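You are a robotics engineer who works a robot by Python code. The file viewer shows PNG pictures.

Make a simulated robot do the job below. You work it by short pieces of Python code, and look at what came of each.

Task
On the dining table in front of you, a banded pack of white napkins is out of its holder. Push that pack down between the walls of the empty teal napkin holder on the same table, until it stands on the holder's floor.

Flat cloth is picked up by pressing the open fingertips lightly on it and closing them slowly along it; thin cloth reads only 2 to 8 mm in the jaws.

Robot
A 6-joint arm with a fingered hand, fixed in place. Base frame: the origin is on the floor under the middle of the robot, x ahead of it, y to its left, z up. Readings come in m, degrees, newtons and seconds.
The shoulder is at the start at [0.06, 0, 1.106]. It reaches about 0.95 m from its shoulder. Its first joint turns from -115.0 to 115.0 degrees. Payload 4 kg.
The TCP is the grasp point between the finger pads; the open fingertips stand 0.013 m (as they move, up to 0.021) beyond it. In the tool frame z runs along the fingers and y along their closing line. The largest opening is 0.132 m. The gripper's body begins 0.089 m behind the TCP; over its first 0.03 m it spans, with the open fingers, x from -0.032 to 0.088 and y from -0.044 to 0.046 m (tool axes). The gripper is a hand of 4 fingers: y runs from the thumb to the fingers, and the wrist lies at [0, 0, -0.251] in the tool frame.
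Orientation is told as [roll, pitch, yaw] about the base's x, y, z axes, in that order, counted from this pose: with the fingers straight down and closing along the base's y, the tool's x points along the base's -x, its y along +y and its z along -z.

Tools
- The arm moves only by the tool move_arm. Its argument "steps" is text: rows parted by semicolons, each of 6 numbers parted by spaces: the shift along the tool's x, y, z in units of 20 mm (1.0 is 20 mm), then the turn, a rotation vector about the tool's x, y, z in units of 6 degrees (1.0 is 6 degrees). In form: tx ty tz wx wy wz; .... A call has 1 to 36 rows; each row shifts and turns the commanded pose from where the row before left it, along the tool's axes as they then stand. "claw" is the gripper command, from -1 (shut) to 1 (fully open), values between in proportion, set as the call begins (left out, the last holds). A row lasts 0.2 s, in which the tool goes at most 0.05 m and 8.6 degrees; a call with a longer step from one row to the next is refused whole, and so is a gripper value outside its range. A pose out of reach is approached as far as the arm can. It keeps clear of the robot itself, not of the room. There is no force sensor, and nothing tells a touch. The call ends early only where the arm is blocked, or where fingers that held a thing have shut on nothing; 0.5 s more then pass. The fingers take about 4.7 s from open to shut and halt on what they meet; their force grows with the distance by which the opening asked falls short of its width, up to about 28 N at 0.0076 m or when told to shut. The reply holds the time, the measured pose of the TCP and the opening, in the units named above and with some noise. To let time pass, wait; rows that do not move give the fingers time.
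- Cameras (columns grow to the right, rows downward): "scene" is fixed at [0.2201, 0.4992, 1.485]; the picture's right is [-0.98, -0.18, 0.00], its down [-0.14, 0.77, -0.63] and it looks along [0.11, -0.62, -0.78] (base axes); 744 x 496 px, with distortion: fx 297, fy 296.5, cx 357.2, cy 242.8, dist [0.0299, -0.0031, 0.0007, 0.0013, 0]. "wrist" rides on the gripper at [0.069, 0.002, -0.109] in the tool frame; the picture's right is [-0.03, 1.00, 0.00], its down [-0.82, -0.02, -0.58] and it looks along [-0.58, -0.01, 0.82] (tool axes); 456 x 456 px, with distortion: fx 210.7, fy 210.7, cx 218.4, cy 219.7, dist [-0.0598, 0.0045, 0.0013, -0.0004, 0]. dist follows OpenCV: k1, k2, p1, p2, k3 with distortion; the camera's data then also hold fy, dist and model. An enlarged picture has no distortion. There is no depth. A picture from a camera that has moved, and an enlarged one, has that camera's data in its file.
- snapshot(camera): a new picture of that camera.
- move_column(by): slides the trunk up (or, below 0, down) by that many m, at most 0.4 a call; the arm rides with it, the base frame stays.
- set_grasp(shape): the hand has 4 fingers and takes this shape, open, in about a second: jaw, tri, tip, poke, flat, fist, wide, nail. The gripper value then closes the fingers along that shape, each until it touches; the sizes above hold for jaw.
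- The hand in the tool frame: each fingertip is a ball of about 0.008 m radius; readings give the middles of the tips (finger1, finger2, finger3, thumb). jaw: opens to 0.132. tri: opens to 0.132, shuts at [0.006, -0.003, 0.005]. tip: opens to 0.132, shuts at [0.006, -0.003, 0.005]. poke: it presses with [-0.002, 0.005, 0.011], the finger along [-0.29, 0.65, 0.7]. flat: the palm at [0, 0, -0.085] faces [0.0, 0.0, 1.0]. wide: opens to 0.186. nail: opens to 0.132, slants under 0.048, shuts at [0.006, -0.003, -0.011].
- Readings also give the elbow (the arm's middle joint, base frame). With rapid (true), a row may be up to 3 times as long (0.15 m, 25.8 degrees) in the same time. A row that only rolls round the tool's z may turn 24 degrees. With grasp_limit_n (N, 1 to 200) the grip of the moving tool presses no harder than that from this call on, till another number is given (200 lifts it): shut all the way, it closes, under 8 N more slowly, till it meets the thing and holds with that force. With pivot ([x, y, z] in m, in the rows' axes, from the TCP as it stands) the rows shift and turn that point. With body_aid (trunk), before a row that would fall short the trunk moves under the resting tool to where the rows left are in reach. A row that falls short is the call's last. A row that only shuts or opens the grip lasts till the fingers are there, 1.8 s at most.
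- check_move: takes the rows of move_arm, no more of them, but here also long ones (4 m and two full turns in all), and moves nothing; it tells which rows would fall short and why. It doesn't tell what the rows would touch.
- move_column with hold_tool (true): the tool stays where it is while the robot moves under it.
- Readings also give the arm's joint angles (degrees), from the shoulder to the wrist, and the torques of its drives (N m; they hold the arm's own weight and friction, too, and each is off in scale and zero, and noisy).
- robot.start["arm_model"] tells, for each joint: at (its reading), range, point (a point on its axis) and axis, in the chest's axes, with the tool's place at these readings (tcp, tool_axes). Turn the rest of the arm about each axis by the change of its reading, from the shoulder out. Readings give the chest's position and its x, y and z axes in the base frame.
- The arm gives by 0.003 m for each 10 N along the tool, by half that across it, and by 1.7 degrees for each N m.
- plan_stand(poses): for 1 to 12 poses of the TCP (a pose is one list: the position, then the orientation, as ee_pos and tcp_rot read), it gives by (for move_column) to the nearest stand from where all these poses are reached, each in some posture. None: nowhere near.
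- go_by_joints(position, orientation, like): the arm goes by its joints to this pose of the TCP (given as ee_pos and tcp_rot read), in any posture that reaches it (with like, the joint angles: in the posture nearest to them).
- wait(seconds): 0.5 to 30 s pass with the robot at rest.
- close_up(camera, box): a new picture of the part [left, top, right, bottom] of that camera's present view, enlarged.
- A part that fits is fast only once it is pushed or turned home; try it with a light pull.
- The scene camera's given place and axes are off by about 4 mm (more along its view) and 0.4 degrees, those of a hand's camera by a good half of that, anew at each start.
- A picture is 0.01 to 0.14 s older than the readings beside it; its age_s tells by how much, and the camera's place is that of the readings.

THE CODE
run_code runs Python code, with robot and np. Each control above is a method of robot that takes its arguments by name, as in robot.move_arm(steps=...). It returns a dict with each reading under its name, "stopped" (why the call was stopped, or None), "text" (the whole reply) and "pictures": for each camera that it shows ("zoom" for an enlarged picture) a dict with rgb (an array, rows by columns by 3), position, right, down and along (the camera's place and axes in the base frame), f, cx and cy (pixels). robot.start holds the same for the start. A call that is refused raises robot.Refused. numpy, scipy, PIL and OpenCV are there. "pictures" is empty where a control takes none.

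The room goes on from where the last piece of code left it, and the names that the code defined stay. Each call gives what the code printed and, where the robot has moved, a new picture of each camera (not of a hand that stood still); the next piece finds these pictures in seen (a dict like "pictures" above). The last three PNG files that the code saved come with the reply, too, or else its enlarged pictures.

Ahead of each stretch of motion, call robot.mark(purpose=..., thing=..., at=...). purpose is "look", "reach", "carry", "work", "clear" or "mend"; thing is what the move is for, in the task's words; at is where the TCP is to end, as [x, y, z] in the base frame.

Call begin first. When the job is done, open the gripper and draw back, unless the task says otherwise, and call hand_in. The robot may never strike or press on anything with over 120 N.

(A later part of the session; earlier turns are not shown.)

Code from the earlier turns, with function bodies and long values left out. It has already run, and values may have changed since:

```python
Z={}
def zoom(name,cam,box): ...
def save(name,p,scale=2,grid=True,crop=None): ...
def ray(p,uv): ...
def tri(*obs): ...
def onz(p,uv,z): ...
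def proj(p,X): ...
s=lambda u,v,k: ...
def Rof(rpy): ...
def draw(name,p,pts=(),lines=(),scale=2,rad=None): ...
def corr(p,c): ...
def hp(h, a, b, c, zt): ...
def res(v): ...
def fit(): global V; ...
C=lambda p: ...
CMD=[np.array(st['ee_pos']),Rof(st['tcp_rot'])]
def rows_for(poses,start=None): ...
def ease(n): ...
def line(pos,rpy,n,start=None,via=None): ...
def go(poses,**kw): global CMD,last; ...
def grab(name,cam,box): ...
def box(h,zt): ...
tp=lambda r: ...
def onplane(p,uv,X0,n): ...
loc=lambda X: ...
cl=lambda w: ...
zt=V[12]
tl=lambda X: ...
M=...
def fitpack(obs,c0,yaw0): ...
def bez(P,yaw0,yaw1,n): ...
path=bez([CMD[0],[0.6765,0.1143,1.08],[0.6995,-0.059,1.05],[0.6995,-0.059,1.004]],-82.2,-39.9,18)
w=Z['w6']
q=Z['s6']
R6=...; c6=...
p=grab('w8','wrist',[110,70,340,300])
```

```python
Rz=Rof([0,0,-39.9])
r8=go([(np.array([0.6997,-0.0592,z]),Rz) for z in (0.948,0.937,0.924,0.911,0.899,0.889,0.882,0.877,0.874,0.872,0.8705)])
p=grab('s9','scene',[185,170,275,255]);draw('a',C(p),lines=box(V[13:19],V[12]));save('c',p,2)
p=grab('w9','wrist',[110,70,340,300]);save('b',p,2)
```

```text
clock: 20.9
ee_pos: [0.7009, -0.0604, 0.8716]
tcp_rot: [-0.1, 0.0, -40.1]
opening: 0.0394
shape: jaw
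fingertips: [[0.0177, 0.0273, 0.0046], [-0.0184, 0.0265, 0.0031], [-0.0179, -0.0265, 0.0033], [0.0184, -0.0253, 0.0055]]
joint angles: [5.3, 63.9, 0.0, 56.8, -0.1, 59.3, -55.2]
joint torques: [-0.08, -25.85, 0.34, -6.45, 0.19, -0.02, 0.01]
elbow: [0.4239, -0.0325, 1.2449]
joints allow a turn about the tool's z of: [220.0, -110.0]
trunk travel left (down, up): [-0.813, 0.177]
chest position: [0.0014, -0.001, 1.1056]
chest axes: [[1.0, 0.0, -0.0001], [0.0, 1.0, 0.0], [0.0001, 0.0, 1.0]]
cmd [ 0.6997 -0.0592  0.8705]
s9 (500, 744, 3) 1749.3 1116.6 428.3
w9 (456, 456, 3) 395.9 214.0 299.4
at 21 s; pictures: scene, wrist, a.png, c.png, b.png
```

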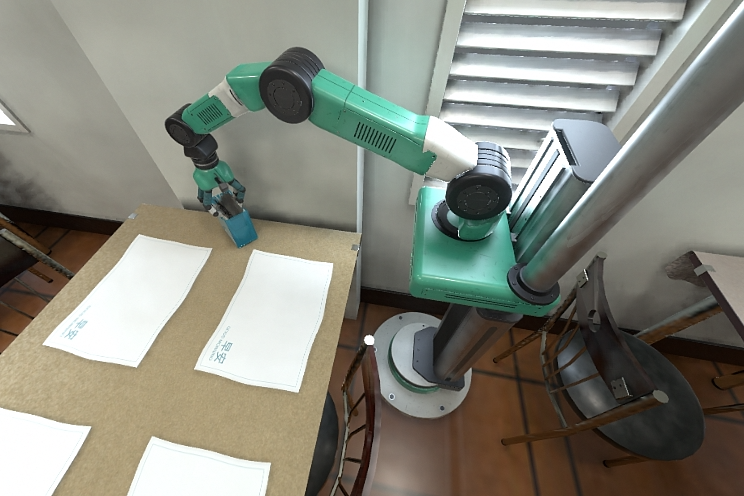

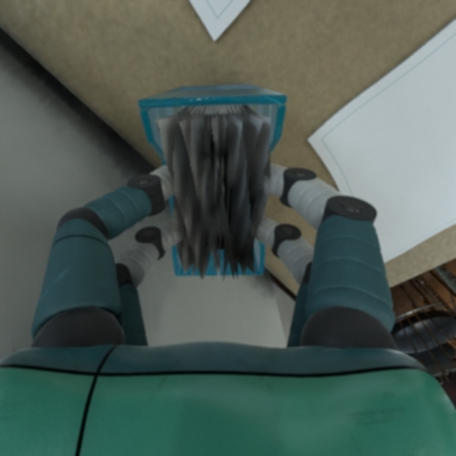

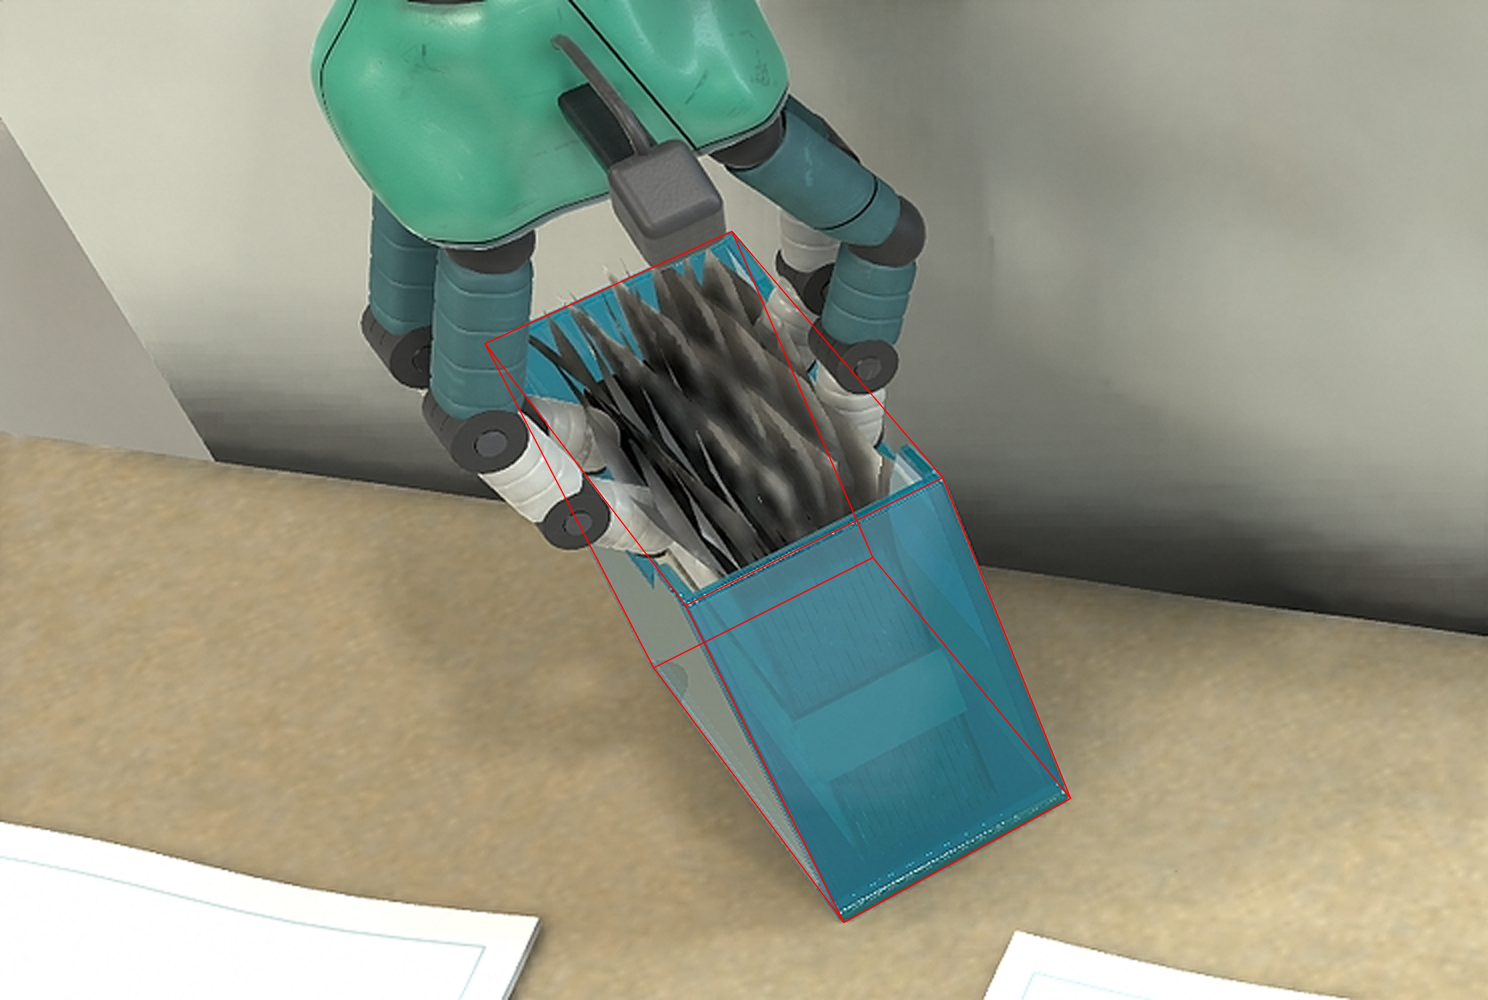

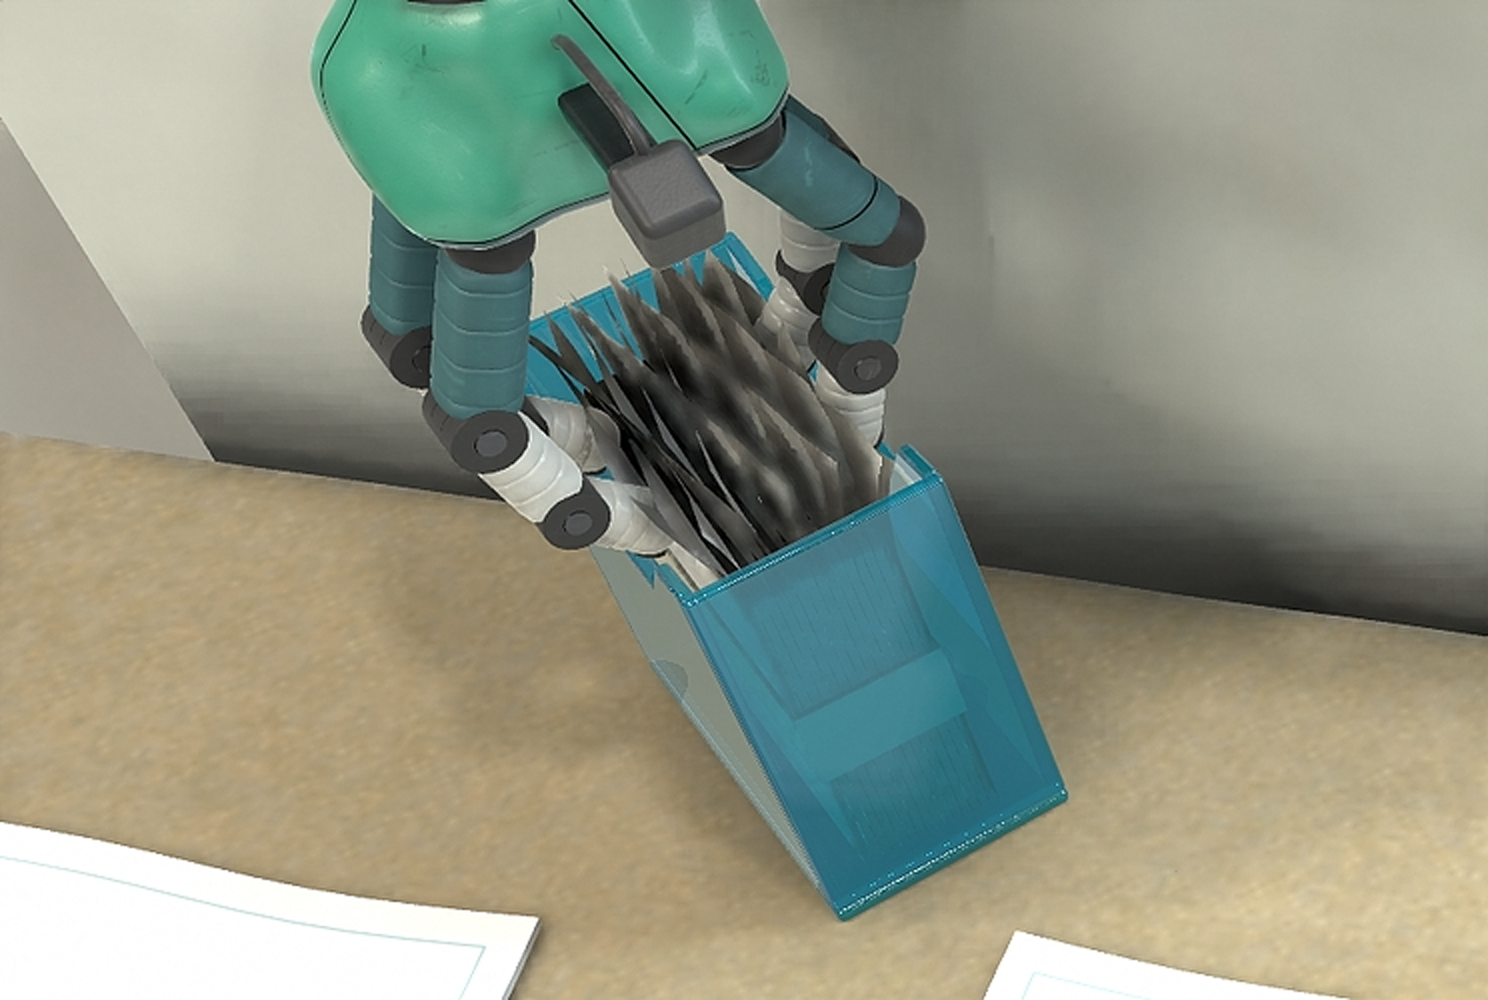

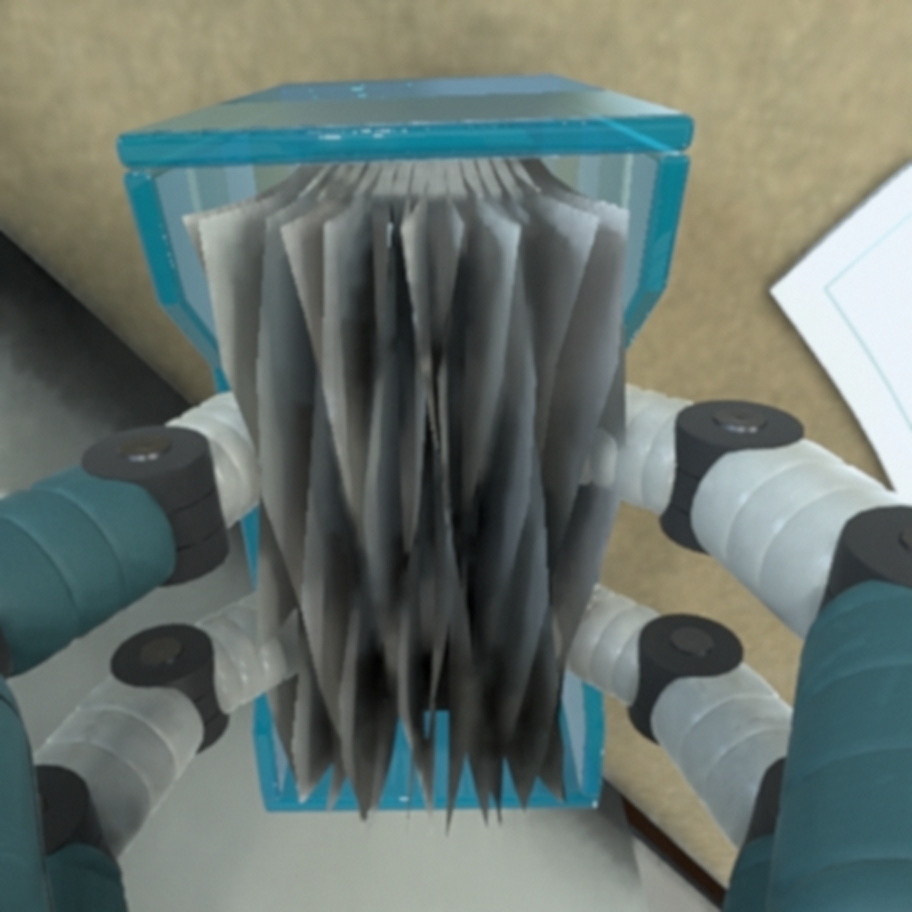

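```python
r9=go([(np.array([0.6995,-0.0590,0.8692]),Rz)])
pa=grab('s10','scene',[185,170,275,255]);wa=grab('w10','wrist',[110,70,340,300])
robot.mark(purpose='clear',thing='banded pack of white napkins',at=[0.6995,-0.059,0.872])
r10=go([(np.array([0.6995,-0.0590,z]),Rz) for z in (0.8692,0.8692,0.8698,0.871,0.872)],claw=cl(0.064))
pb=grab('s11','scene',[185,170,275,255]);save('a',pa,2);save('b',pb,2)
p=grab('w11','wrist',[110,70,340,300]);save('c',p,2)
```

```text
clock: 21.3
ee_pos: [0.7012, -0.0587, 0.8695]
tcp_rot: [-0.1, 0.0, -40.1]
opening: 0.0394
shape: jaw
fingertips: [[0.0177, 0.0273, 0.0046], [-0.0184, 0.0265, 0.0031], [-0.0179, -0.0265, 0.0033], [0.0184, -0.0253, 0.0055]]
joint angles: [5.2, 64.0, 0.0, 56.9, -0.1, 59.1, -55.1]
joint torques: [-0.07, -25.56, 0.11, -6.16, 0.03, -0.01, 0.1]
elbow: [0.425, -0.0318, 1.2436]
joints allow a turn about the tool's z of: [220.0, -110.0]
trunk travel left (down, up): [-0.813, 0.177]
chest position: [0.0013, -0.0009, 1.1057]
chest axes: [[1.0, 0.0, 0.0], [0.0, 1.0, -0.0001], [0.0, 0.0001, 1.0]]
cmd [ 0.6995 -0.059   0.8692]
s10 (500, 744, 3) 1749.3 1116.6 428.3
w10 (456, 456, 3) 395.9 214.0 299.4
clock: 23.5
ee_pos: [0.7011, -0.0601, 0.8721]
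tcp_rot: [-0.1, 0.0, -40.1]
opening: 0.0645
shape: jaw
fingertips: [[0.0185, 0.0398, 0.0058], [-0.018, 0.0403, 0.0054], [-0.0177, -0.0398, 0.0048], [0.0185, -0.04, 0.0051]]
joint angles: [5.3, 63.8, 0.0, 56.9, -0.1, 59.3, -55.2]
joint torques: [-0.01, -25.71, 0.12, -6.53, 0.13, 0.15, 0.03]
elbow: [0.4247, -0.034, 1.2455]
joints allow a turn about the tool's z of: [220.0, -110.0]
trunk travel left (down, up): [-0.813, 0.177]
chest position: [0.0013, -0.001, 1.1056]
chest axes: [[1.0, 0.0, 0.0], [0.0, 1.0, 0.0], [0.0, 0.0, 1.0]]
cmd [ 0.6995 -0.059   0.872 ]
s11 (500, 744, 3) 1749.3 1116.6 428.3
w11 (456, 456, 3) 395.9 214.0 299.4
at 24 s; pictures: scene, wrist, a.png, b.png, c.png
```

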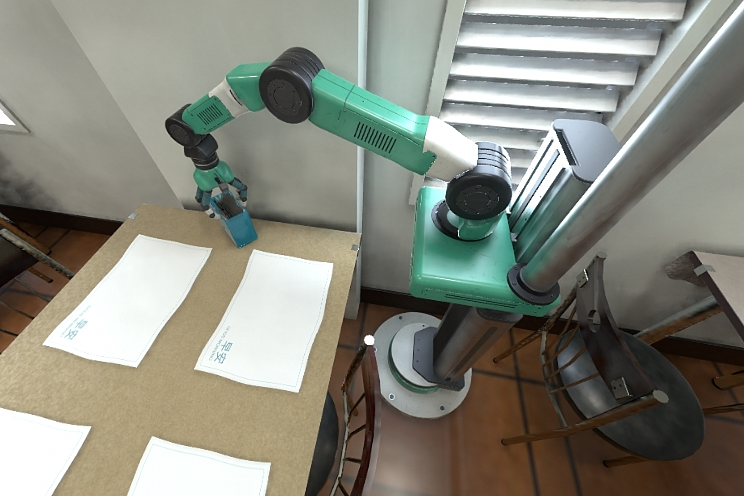

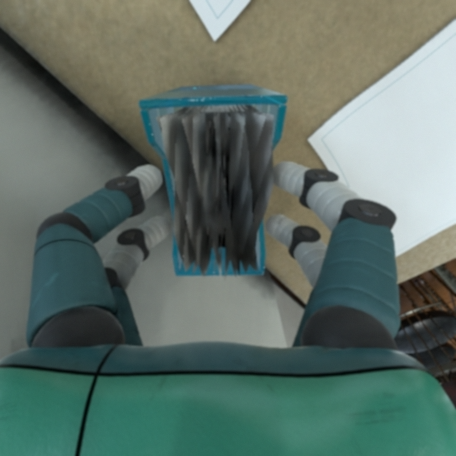

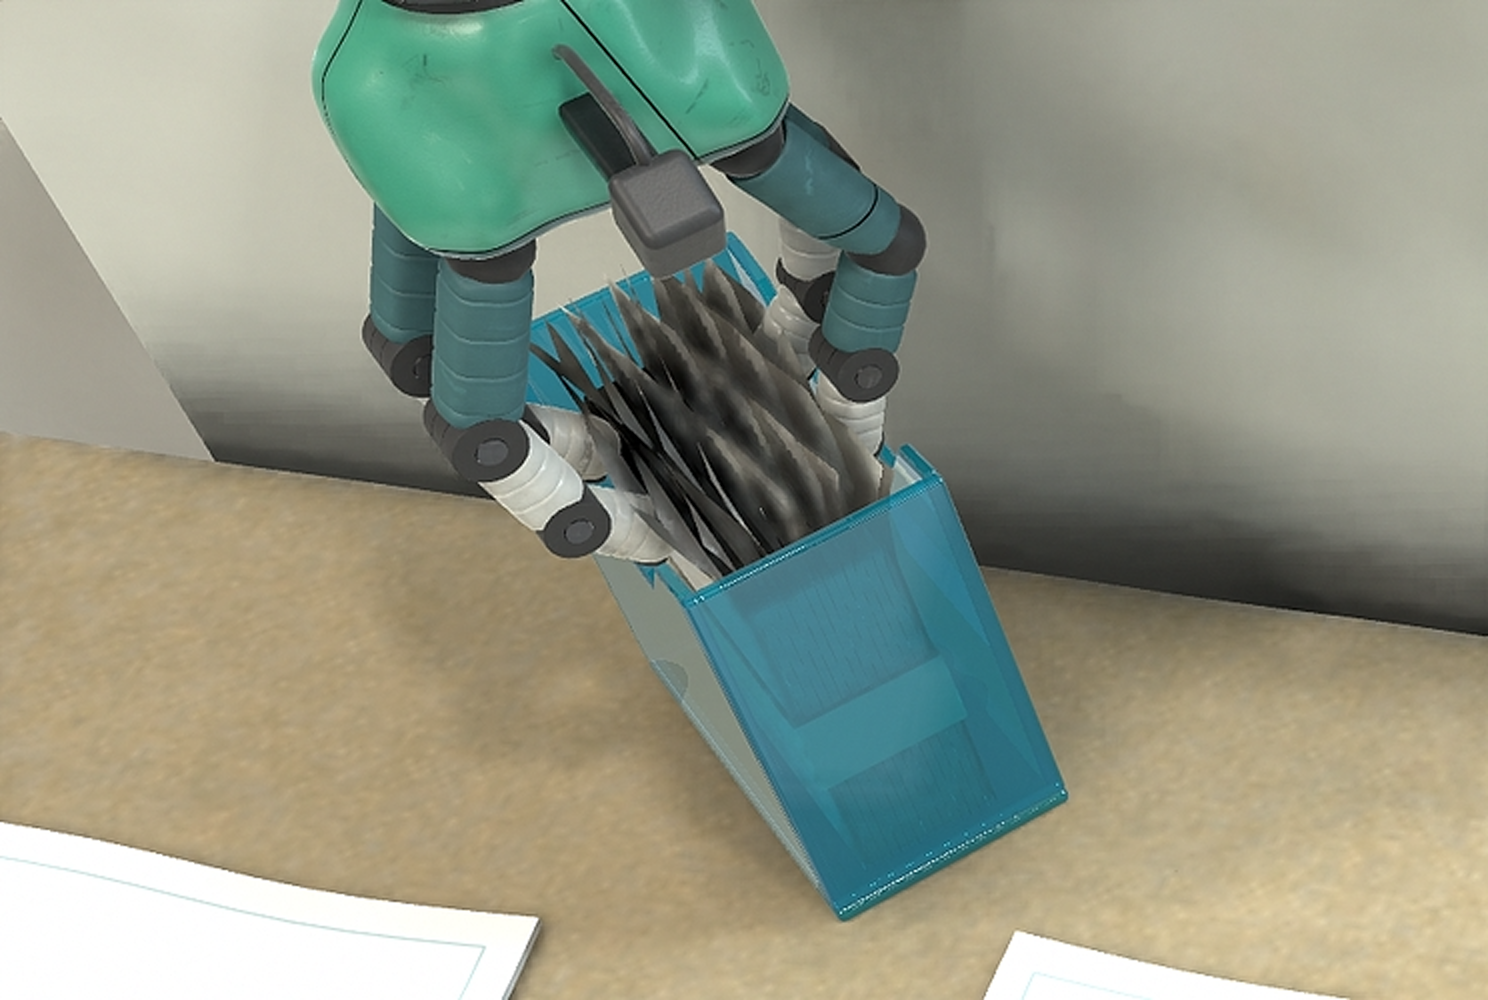

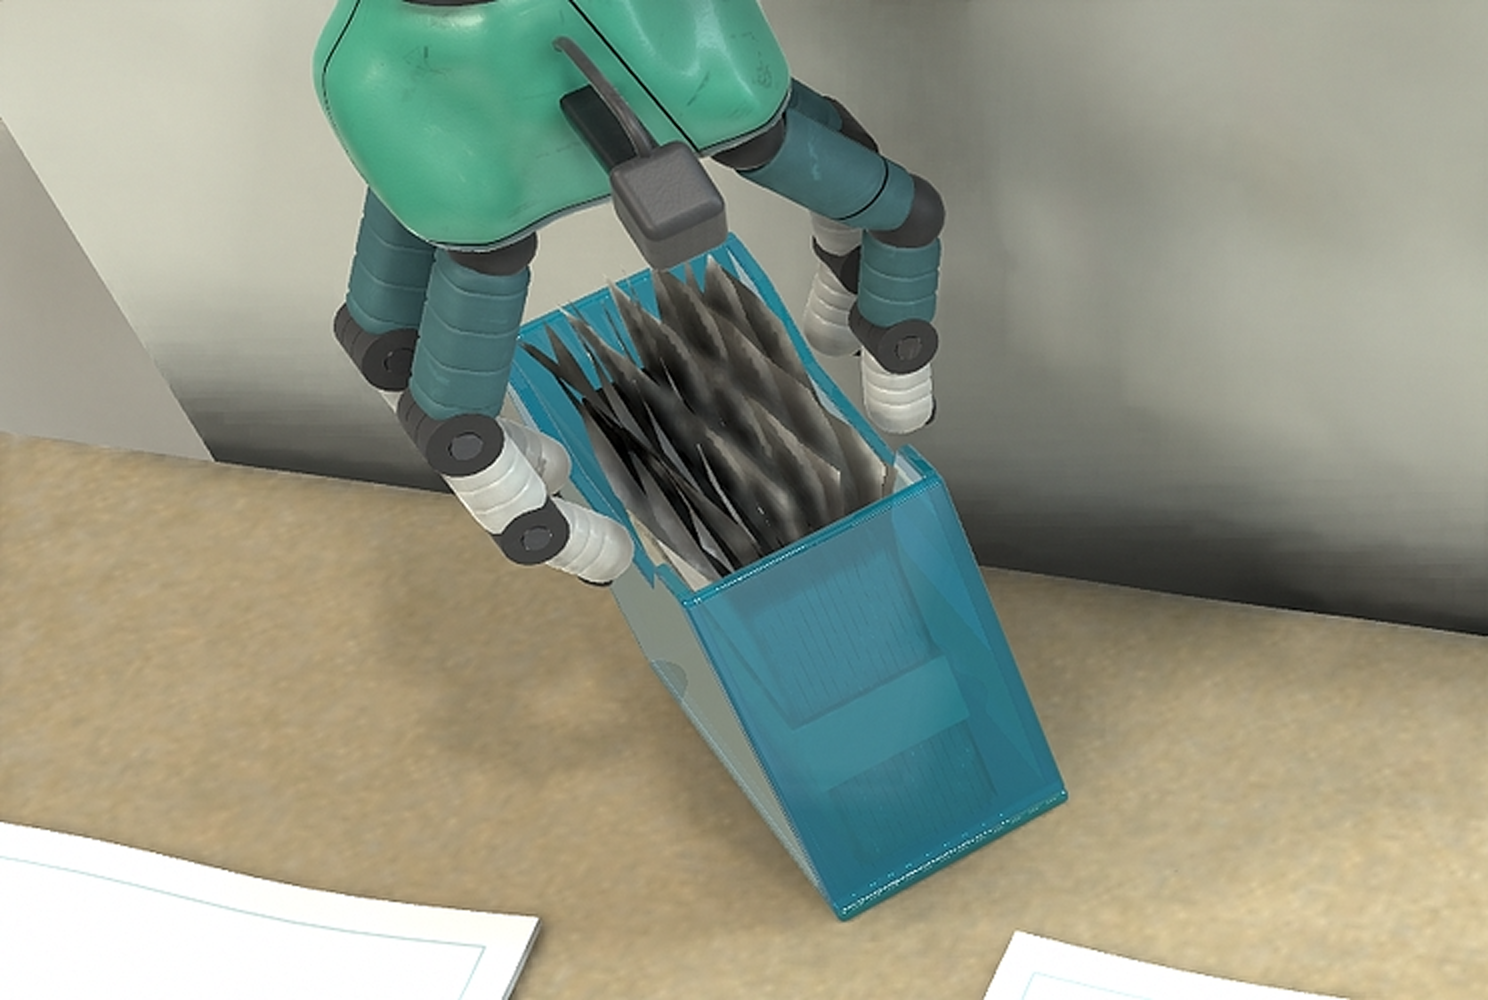

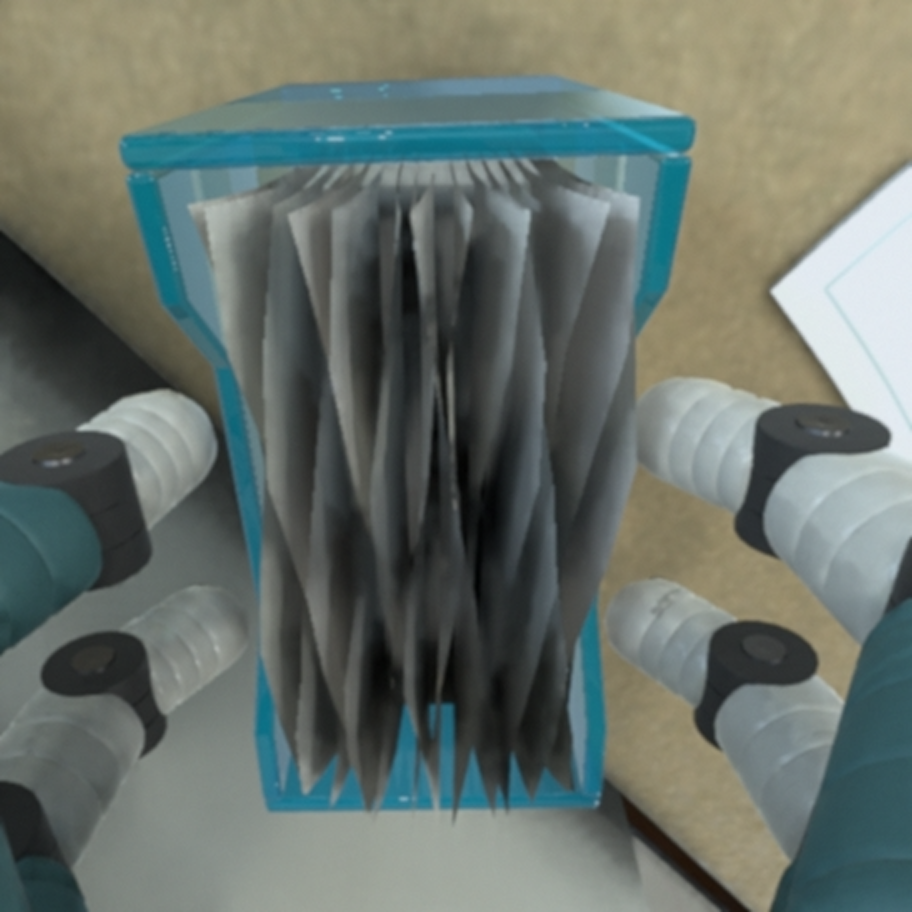

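```python
robot.mark(purpose='clear',thing='teal napkin holder',at=[0.665,-0.03,1.01])
r11=go(line([0.665,-0.03,1.01],[0,0,-39.9],11,via=[0.6995,-0.059,0.97]),claw=1)
q=Z['s11'];w=Z['w11']
c7,R7=fitpack([('btN',q,(944,657)),('bbN',q,(970,719)),('btX',q,(790,728)),('bbX',q,(823,790)),('tXN',w,(639,197)),('tN',w,(188,205)),('tXF',w,(574,790)),('s0',w,(309,795)),('s2',w,(373,817)),('s4',w,(454,825)),('s6',w,(532,800))],[0.7,-0.06,0.76],-40)
print('in holder frame',loc(c7),'foot over table',c7[2]-zt)
p=grab('s12','scene',[195,185,275,255]);save('a',p,2);draw('b',C(p),lines=box(V[13:19],V[12]))
```

```text
clock: 26.1
ee_pos: [0.6654, -0.03, 1.0101]
tcp_rot: [0.0, -0.1, -40.1]
opening: 0.131
shape: jaw
fingertips: [[0.0182, 0.0735, 0.0056], [-0.0178, 0.0738, 0.0052], [-0.0179, -0.0738, 0.005], [0.0177, -0.0737, 0.0045]]
joint angles: [2.7, 47.9, 0.0, 64.2, -0.1, 67.9, -52.6]
joint torques: [0.03, -23.01, -0.62, -7.18, 0.17, 0.1, 0.07]
elbow: [0.3749, -0.0171, 1.3413]
joints allow a turn about the tool's z of: [220.0, -120.0]
trunk travel left (down, up): [-0.813, 0.177]
chest position: [0.0011, -0.001, 1.1056]
chest axes: [[1.0, 0.0, 0.0002], [0.0, 1.0, 0.0], [-0.0002, 0.0, 1.0]]
cmd [ 0.665 -0.03   1.01 ]
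pack [ 0.6998 -0.0516  0.76  ] [  3.6909   2.0664 -39.147 ] sd [0.0009 0.0012 0.0006] [0.3751 0.5537 0.2483] res mm [1.6845 1.1074 0.533  1.0988 1.3339 2.0978 0.744  2.0713 0.3915 0.2964
 0.5819]
in holder frame [-0.0045  0.0059  0.76  ] foot over table 0.006158558582802898
s12 (500, 744, 3) 2122.4 1240.8 412.9
at 26 s; pictures: scene, wrist, a.png, b.png
```

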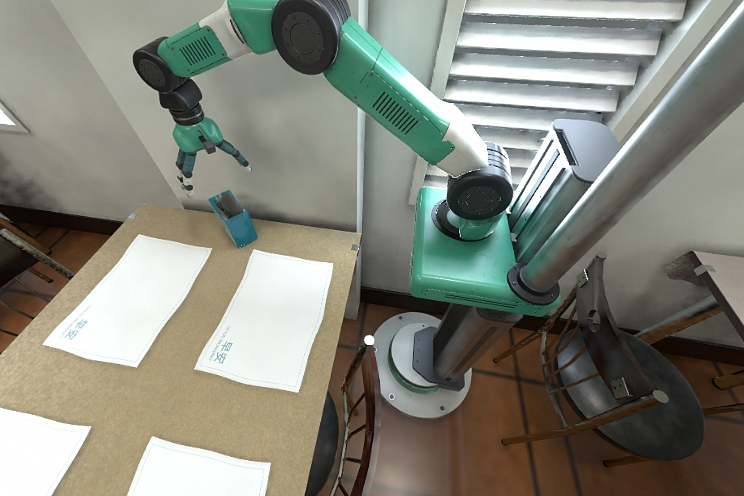

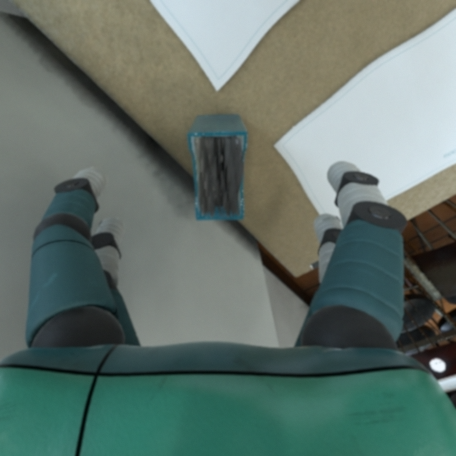

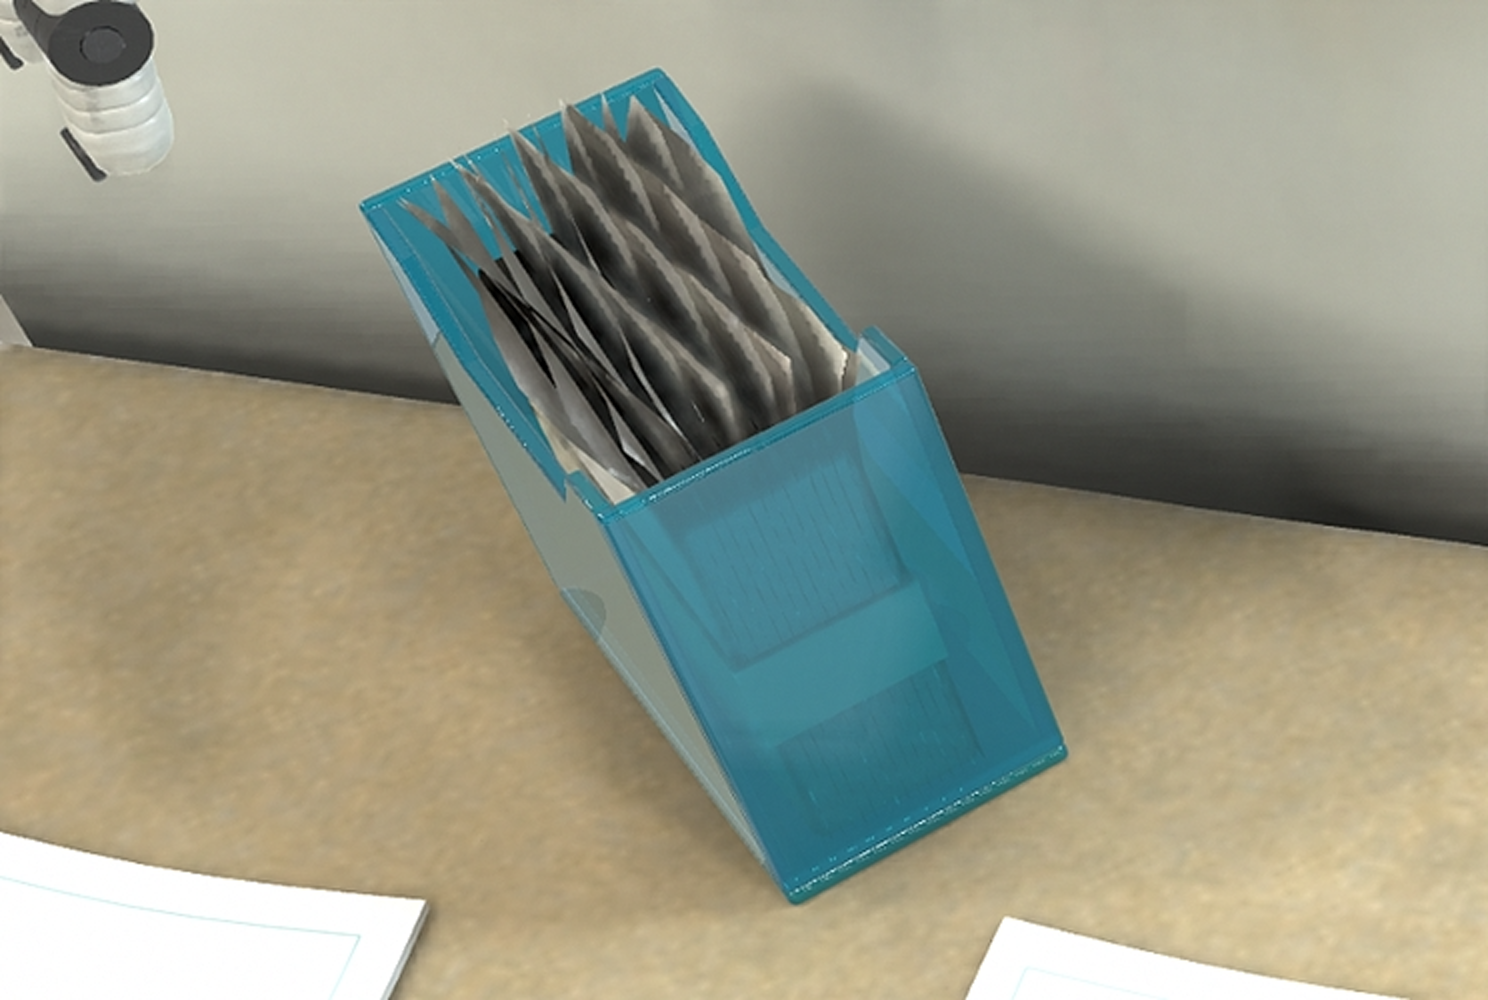

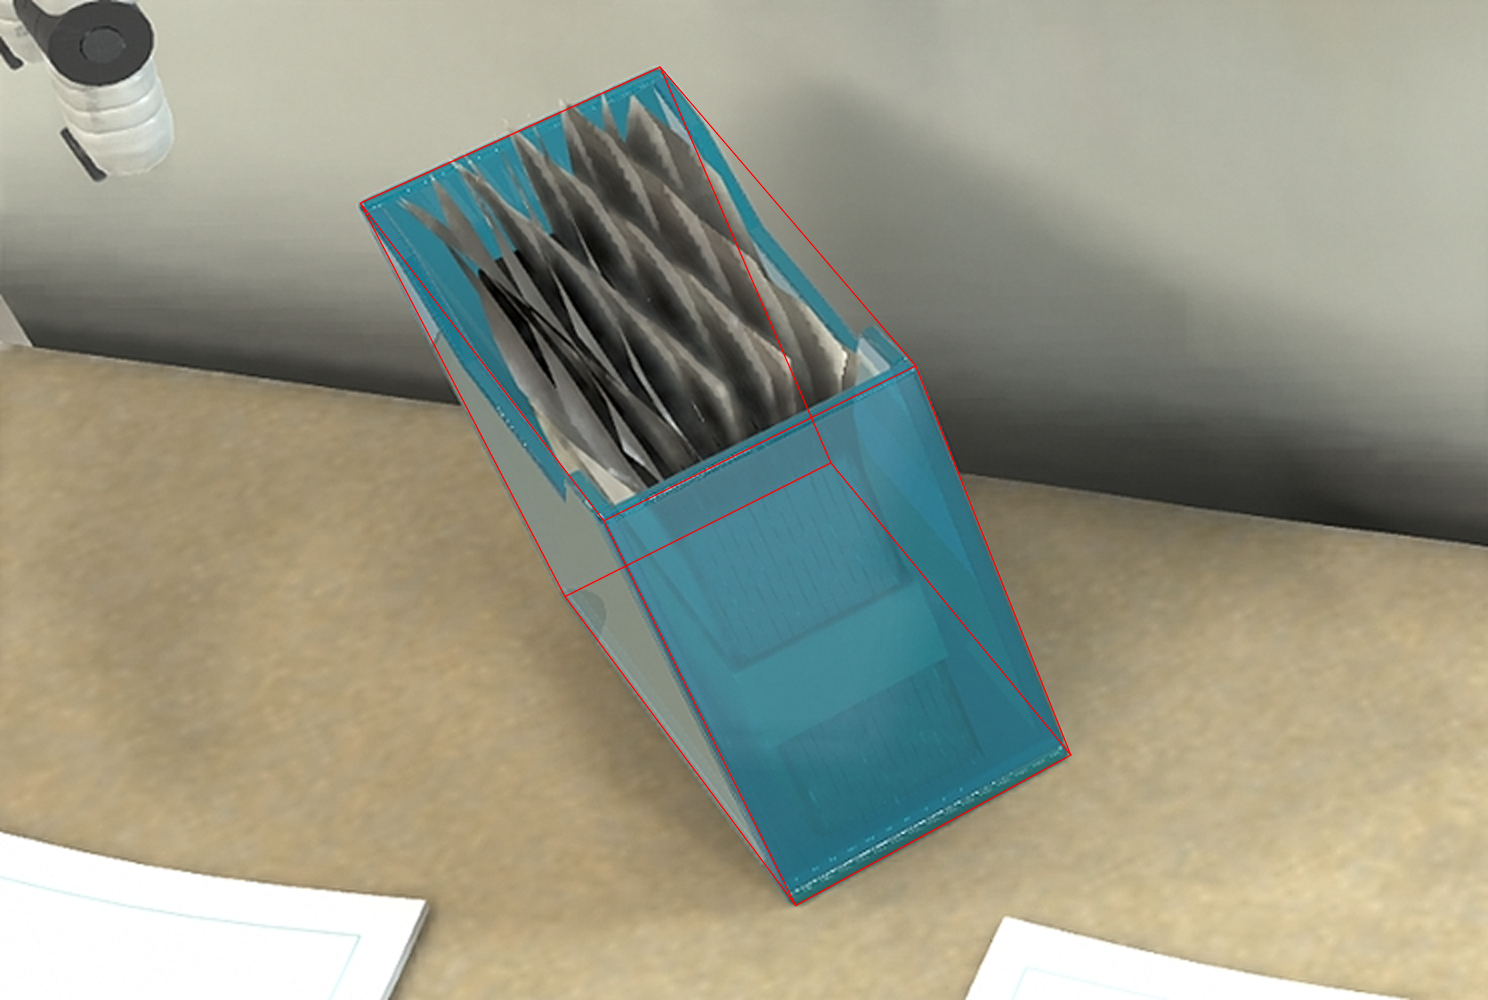

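Request:
hand_in()

```text
Handed in.
```

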